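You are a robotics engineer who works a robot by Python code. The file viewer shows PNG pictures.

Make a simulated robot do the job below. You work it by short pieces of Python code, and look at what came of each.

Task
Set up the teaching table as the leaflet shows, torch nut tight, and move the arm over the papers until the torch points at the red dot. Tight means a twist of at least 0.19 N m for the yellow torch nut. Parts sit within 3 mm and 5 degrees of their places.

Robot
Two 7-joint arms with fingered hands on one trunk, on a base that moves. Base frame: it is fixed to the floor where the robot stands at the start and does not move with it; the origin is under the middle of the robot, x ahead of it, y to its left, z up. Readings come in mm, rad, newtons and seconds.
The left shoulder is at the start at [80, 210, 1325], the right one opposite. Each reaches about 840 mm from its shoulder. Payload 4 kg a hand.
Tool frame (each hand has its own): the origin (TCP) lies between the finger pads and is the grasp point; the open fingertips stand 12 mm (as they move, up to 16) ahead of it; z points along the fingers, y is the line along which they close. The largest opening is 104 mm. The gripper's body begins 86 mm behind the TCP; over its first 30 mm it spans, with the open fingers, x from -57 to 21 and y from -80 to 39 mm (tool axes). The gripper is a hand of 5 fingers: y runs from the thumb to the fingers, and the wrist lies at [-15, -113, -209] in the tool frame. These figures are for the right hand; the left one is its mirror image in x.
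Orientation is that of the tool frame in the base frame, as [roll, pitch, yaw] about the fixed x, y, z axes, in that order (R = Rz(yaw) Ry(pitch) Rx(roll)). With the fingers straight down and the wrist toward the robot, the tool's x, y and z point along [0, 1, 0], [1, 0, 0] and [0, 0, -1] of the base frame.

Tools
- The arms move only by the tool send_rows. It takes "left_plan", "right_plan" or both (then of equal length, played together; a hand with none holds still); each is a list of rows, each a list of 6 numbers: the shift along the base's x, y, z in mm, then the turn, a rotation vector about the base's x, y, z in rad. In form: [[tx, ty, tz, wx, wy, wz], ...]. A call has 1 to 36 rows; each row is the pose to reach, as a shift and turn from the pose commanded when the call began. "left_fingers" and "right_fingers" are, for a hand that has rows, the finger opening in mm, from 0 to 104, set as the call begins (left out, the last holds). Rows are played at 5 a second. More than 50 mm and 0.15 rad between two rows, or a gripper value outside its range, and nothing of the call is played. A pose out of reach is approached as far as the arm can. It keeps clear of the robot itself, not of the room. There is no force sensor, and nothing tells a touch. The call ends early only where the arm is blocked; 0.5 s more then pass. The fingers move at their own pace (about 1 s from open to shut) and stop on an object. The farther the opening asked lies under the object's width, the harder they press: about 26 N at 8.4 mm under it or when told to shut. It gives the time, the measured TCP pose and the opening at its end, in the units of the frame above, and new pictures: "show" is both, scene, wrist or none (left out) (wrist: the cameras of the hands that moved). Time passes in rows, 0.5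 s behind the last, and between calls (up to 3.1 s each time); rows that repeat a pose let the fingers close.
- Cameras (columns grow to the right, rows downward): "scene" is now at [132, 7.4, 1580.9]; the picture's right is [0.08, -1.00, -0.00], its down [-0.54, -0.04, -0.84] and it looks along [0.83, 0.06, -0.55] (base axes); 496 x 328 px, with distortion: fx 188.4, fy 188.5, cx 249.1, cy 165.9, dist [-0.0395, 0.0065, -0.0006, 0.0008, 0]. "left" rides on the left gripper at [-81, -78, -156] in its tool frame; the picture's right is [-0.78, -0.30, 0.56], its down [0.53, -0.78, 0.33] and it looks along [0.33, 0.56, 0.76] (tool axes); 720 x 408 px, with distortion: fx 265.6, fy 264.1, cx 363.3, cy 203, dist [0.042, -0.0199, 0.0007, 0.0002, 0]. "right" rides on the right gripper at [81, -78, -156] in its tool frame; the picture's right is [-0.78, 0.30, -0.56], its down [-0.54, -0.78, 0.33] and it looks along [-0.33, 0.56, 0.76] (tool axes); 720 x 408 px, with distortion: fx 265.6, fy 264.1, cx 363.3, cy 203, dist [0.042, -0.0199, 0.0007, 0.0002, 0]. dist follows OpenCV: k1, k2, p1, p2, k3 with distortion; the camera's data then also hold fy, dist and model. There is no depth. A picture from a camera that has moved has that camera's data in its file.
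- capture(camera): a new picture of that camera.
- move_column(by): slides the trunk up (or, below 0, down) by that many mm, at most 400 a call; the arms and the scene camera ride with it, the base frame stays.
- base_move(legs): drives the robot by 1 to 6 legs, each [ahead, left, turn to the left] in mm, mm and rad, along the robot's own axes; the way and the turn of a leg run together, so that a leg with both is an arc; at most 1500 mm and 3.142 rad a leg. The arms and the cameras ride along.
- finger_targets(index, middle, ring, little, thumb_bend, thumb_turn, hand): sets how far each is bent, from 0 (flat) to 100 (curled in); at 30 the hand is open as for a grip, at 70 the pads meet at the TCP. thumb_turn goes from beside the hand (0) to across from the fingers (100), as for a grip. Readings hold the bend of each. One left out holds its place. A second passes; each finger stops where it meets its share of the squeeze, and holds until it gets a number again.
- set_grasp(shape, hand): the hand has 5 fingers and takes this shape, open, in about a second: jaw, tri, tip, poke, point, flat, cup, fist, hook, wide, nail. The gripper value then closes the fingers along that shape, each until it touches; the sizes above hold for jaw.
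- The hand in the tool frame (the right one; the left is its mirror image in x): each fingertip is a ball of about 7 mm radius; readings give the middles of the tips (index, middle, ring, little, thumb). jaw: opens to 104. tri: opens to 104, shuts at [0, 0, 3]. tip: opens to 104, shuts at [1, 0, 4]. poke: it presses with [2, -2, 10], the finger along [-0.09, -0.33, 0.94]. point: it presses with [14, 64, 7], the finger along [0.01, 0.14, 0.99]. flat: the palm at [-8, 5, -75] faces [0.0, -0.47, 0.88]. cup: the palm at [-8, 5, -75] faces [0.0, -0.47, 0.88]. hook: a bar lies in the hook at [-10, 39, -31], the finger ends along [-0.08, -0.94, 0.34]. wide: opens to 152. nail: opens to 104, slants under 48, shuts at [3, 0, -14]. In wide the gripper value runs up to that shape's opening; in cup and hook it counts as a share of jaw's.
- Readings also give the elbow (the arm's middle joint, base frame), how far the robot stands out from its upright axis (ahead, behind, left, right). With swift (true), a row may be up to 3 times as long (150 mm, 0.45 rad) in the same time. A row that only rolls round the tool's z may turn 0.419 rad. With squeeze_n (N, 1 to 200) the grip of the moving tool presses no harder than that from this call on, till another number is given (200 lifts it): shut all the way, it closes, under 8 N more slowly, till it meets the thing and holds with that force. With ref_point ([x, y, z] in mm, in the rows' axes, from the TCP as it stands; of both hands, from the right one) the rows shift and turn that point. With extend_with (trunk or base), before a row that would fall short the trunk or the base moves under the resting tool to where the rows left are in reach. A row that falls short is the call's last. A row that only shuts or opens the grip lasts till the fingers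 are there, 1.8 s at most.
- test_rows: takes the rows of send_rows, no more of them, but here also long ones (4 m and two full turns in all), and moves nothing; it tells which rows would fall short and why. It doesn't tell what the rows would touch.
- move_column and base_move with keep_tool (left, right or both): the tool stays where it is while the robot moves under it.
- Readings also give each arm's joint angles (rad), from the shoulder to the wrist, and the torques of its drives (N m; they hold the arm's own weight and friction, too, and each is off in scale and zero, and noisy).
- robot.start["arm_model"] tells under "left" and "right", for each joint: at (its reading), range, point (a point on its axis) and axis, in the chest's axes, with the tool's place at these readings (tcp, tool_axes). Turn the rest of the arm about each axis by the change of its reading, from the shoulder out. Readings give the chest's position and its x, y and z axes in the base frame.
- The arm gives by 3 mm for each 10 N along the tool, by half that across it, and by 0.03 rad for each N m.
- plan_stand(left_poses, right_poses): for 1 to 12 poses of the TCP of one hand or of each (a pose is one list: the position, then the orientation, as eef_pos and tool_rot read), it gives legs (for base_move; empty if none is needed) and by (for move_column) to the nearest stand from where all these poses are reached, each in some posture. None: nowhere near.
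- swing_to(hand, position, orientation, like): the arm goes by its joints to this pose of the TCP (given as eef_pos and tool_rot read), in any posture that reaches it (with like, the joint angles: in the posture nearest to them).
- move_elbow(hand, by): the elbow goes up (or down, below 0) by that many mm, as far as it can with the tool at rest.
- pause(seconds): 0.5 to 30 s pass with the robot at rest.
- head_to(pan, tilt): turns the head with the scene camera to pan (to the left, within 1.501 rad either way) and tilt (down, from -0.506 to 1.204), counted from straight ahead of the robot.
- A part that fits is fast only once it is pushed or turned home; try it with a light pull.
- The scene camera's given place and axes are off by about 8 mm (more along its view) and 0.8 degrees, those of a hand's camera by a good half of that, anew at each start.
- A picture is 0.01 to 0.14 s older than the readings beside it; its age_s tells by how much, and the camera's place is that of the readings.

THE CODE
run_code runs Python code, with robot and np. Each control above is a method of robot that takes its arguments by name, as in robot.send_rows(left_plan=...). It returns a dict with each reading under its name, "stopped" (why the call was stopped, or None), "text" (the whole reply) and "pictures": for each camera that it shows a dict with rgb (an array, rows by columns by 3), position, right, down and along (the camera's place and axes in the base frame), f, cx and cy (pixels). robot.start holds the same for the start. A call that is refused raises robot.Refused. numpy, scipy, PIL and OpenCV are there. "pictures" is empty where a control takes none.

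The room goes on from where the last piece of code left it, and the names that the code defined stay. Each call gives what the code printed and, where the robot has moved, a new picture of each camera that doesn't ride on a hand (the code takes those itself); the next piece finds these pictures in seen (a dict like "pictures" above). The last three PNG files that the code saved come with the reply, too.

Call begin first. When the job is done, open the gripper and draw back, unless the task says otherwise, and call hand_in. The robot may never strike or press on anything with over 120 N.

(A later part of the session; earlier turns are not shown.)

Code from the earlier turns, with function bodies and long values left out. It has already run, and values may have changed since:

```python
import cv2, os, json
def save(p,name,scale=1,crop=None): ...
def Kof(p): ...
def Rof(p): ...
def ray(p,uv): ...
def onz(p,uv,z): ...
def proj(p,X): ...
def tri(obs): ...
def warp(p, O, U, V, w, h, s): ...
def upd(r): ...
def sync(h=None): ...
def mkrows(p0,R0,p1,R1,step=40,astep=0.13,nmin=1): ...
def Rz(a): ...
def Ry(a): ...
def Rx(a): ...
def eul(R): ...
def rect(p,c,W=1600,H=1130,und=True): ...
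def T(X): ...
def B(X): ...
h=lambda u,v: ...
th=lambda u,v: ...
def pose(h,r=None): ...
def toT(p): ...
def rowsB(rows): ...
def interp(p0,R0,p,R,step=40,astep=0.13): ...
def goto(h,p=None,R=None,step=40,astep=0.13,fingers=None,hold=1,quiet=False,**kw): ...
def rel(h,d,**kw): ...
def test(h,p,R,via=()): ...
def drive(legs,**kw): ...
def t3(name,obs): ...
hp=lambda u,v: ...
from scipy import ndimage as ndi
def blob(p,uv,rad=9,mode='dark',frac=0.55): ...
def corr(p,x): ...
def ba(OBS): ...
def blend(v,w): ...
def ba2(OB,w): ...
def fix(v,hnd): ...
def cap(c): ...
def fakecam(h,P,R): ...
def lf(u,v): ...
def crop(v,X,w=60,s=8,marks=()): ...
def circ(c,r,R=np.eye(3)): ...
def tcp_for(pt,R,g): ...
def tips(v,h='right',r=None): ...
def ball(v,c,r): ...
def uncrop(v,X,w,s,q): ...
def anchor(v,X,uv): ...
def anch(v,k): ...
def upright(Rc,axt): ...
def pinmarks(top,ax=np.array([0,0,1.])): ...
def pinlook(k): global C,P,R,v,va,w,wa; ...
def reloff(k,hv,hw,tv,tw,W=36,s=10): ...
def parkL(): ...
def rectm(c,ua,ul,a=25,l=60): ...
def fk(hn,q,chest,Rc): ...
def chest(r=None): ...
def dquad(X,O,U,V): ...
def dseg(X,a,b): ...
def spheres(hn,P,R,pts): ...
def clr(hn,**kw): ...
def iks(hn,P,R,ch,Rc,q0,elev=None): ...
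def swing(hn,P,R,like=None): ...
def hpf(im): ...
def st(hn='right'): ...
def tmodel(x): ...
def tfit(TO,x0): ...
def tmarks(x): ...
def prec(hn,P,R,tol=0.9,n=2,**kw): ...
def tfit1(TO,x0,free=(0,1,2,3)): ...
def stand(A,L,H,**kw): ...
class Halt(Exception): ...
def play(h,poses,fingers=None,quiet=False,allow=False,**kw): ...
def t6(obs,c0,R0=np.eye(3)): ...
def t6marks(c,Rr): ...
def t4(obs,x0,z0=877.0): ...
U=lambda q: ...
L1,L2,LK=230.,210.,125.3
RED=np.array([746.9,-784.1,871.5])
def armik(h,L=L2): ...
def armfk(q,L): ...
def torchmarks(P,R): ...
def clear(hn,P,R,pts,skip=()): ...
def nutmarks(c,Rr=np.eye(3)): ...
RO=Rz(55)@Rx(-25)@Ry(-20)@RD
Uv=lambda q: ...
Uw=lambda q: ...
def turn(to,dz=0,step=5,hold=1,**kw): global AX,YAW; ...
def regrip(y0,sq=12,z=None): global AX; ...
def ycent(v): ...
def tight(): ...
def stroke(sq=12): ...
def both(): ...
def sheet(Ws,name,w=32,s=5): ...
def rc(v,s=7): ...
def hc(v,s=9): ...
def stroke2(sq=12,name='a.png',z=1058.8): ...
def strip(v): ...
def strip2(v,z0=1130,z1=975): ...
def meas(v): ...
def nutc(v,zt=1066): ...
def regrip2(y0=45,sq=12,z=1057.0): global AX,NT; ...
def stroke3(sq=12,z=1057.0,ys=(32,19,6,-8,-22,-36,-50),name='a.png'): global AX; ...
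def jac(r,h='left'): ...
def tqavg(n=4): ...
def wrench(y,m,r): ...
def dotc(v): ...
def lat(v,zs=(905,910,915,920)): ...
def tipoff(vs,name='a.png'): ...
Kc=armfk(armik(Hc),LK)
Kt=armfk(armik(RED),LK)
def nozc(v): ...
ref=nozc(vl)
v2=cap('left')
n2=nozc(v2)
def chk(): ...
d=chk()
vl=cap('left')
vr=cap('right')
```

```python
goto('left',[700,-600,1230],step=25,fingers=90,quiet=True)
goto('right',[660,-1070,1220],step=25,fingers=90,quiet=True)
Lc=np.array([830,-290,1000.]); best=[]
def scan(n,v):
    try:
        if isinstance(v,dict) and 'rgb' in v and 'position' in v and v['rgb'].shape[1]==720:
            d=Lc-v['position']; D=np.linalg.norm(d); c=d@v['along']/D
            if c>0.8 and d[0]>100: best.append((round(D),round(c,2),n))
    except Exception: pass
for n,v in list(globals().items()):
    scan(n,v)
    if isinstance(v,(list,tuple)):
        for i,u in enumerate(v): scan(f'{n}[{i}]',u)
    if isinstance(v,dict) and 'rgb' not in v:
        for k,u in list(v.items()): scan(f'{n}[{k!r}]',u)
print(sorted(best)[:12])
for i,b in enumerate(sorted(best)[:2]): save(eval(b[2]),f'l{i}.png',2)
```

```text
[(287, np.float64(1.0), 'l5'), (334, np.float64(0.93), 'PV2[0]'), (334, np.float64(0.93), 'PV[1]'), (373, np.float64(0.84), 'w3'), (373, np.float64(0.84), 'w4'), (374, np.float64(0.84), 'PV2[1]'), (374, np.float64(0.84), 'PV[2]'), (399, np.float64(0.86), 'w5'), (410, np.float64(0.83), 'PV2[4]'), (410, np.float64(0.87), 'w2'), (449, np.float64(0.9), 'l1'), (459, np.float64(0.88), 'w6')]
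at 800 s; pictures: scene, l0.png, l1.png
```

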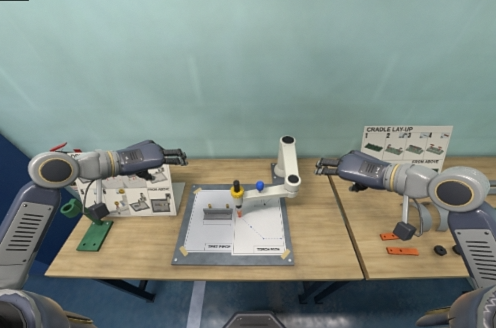

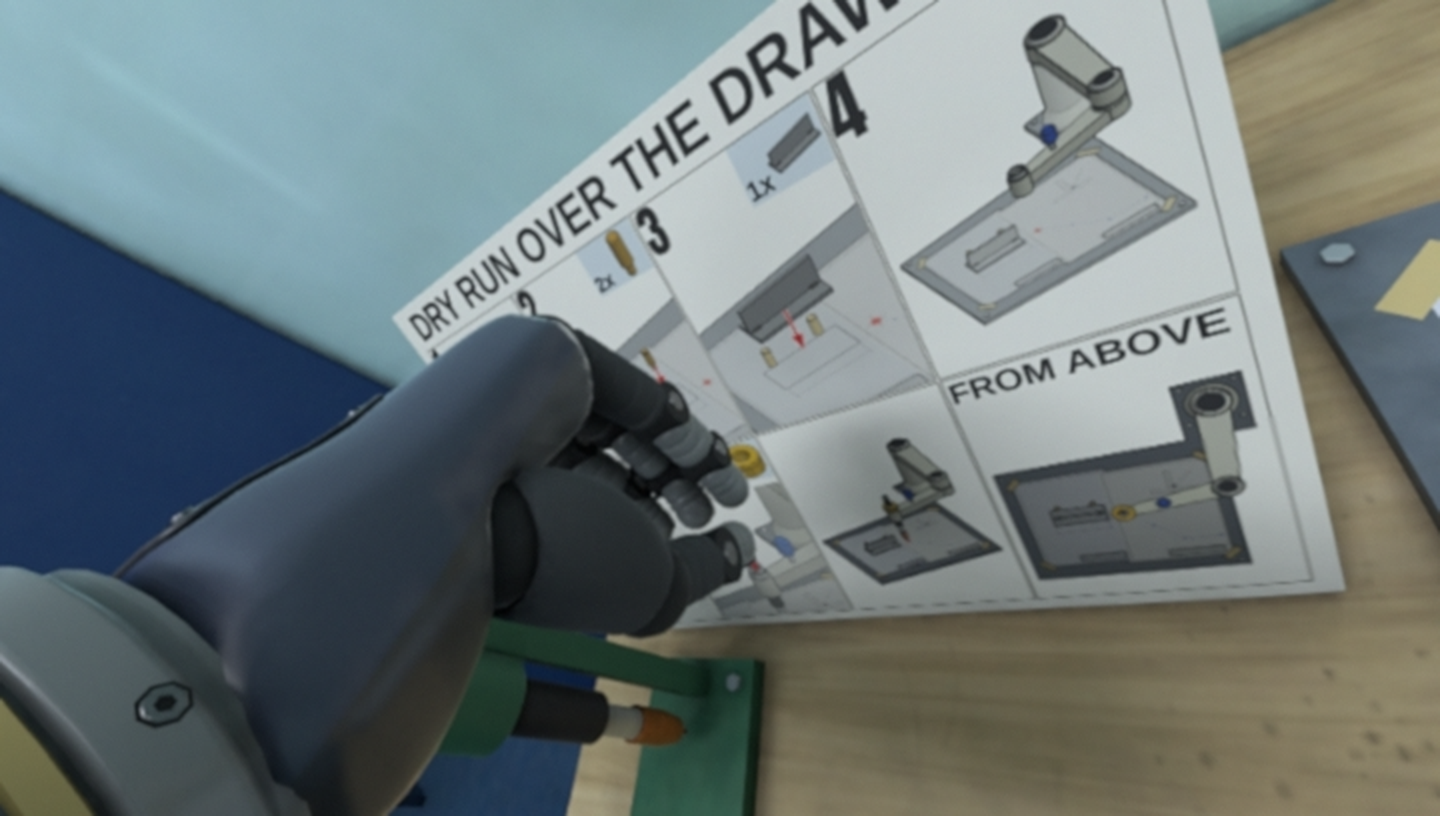

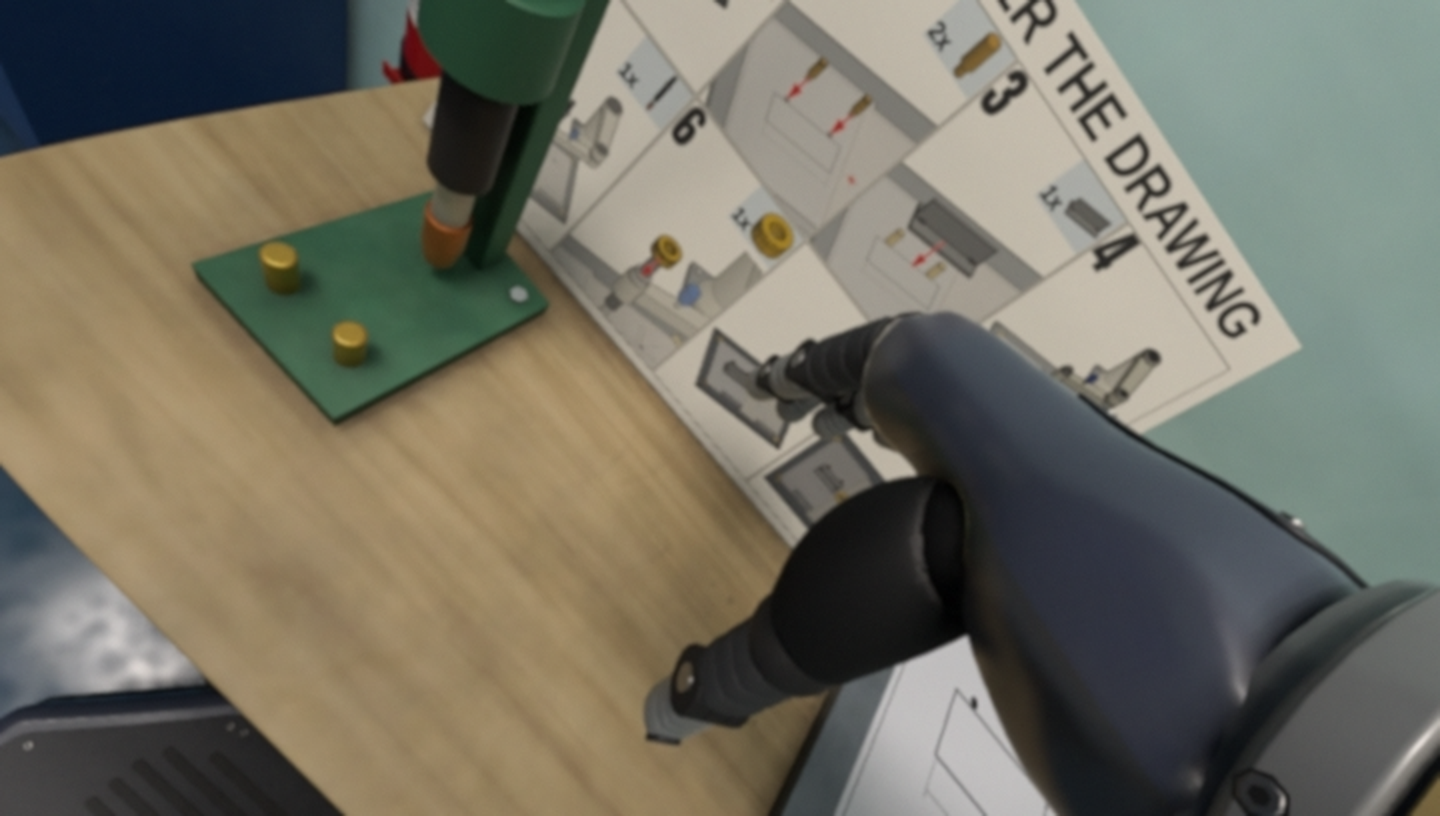

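```python
for h,p in(('left',[630,-580,1280]),('right',[610,-1100,1270])):
    try: goto(h,p,step=20,fingers=104,quiet=True)
    except Halt: print('halt',h)
    st(h)
robot.pause(seconds=3)
vl=cap('left'); vr=cap('right'); e=tipoff([vl,vr])
save(np.hstack([crop(vl,np.array([760,-730,930.]),90,4),crop(vr,np.array([760,-750,930.]),90,4)]),'b.png')
save(cap('scene'),'c.png',3)
```

```text
elbow [ 276. -365. 1244.] [ 1.6   1.11 -1.05  2.09  1.8  -1.25 -0.91] trunk 1386.2 {'leaflet': (343, 'hand'), 'wall': (455, 'hand'), 'table': (428, 'hand'), 'stand': (406, 'elbow'), 'torch': (276, 'hand'), 'knob': (345, 'hand'), 'tarm': (330, 'hand')}
  elbow [  259. -1289.  1216.] [ 1.66  0.99 -1.02  2.2   1.7  -1.31 -0.83] trunk 1386.7 {'leaflet': (645, 'hand'), 'wall': (473, 'hand'), 'table': (420, 'hand'), 'stand': (877, 'hand'), 'torch': (345, 'hand'), 'knob': (312, 'hand'), 'tarm': (273, 'hand')}
[-0.65 -0.76] [1.1 1.1 1.2 1.3]
[ 0.74 -0.67] [-0.  -0.3 -0.8 -1.7]
offset [-1.2 -0.5]
at 808 s; pictures: scene, a.png, b.png, c.png
```

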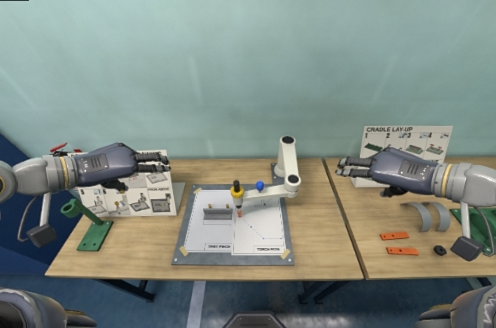

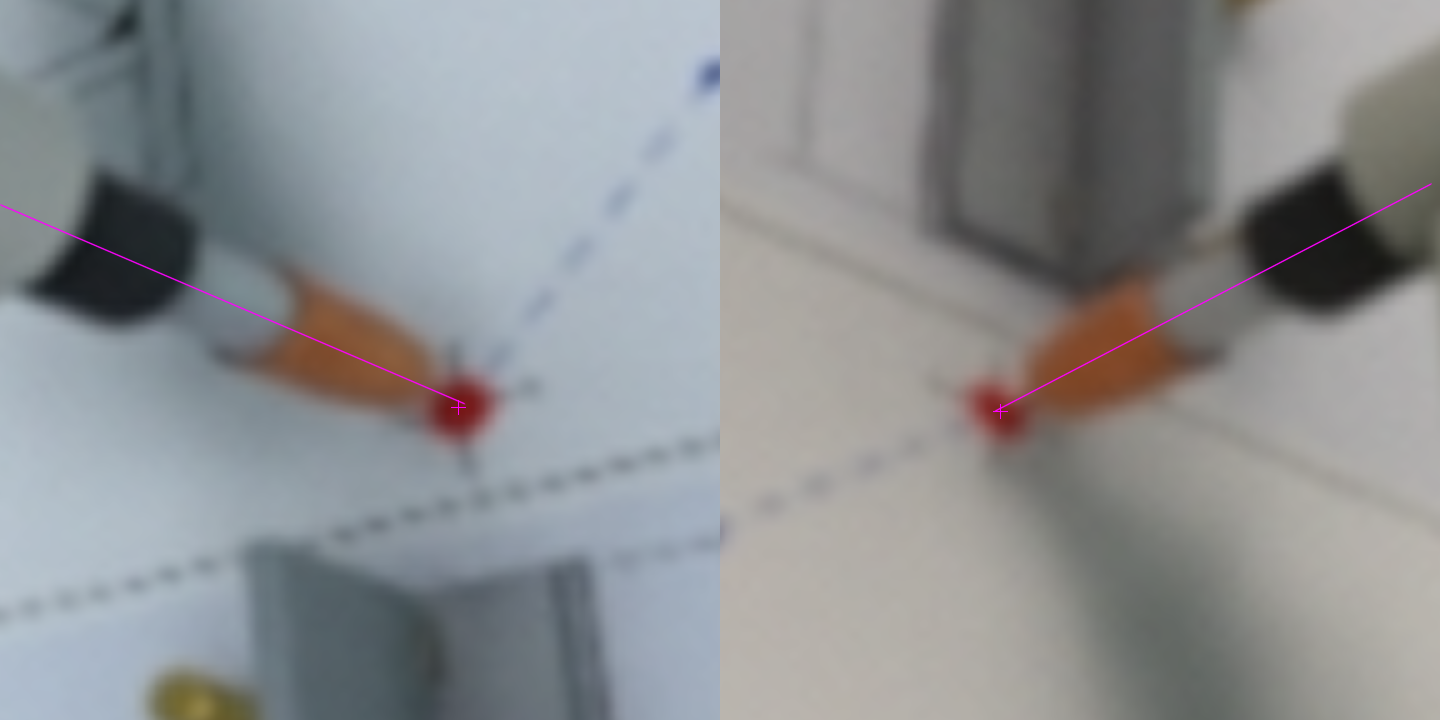

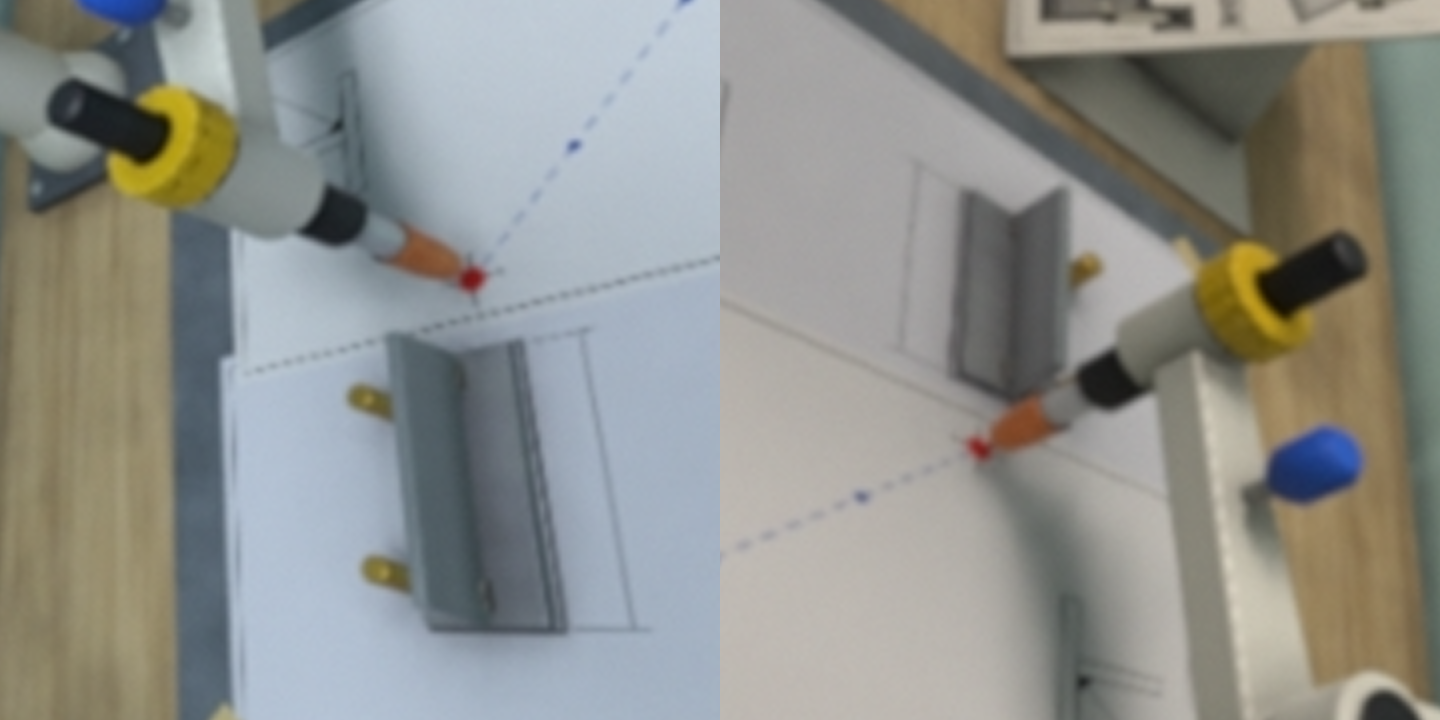

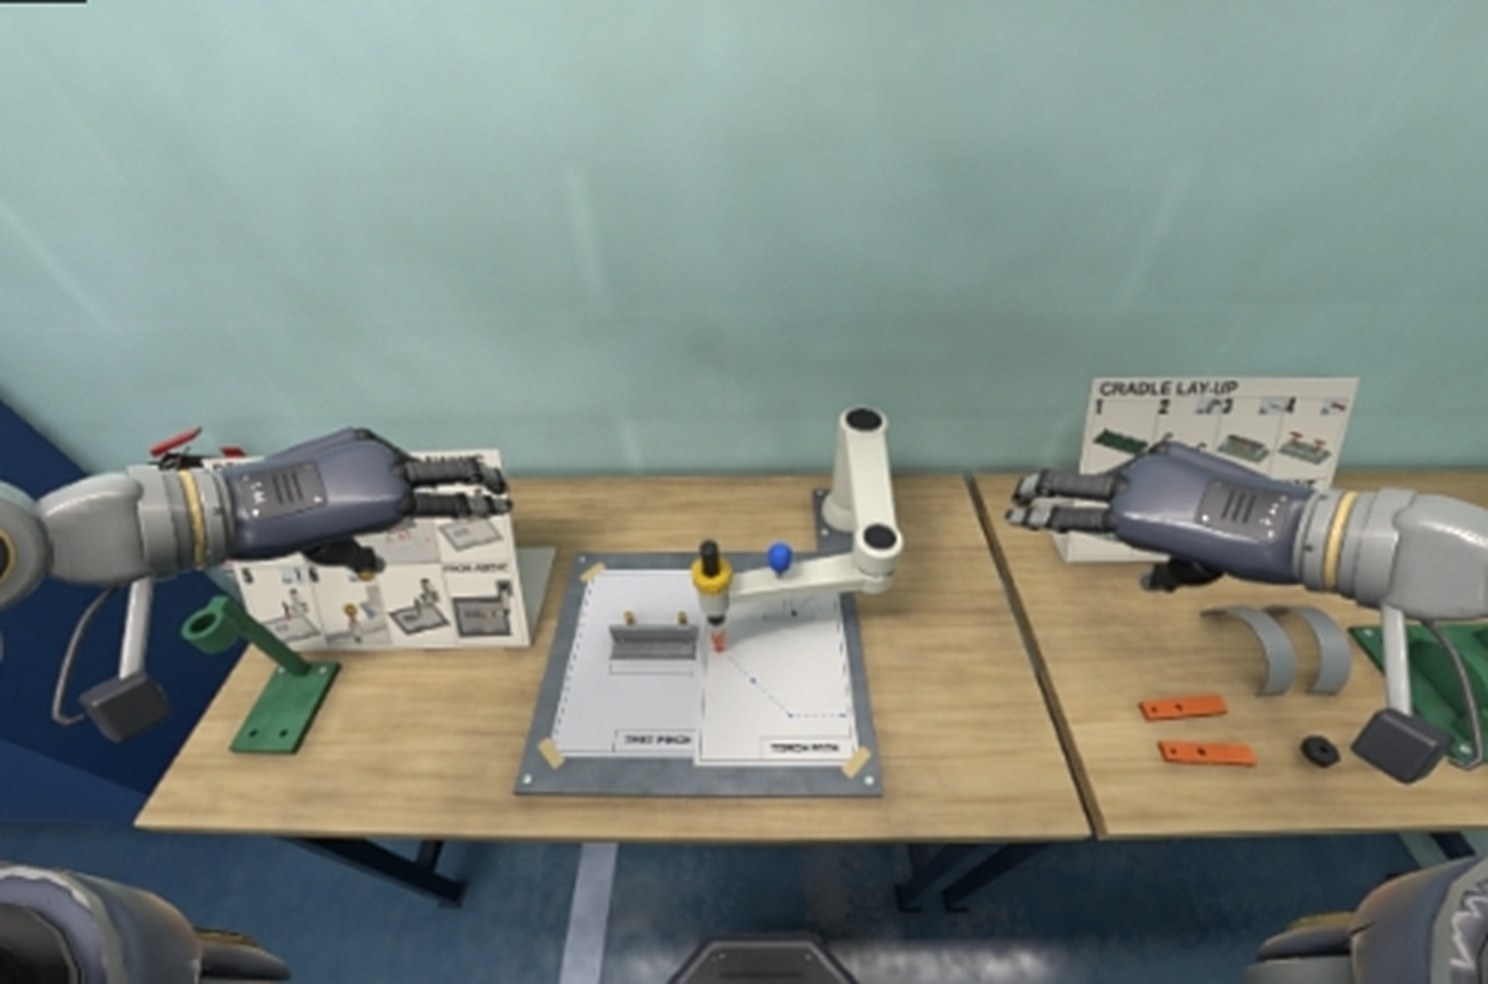

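Request:
hand_in()

```text
Handed in.
```

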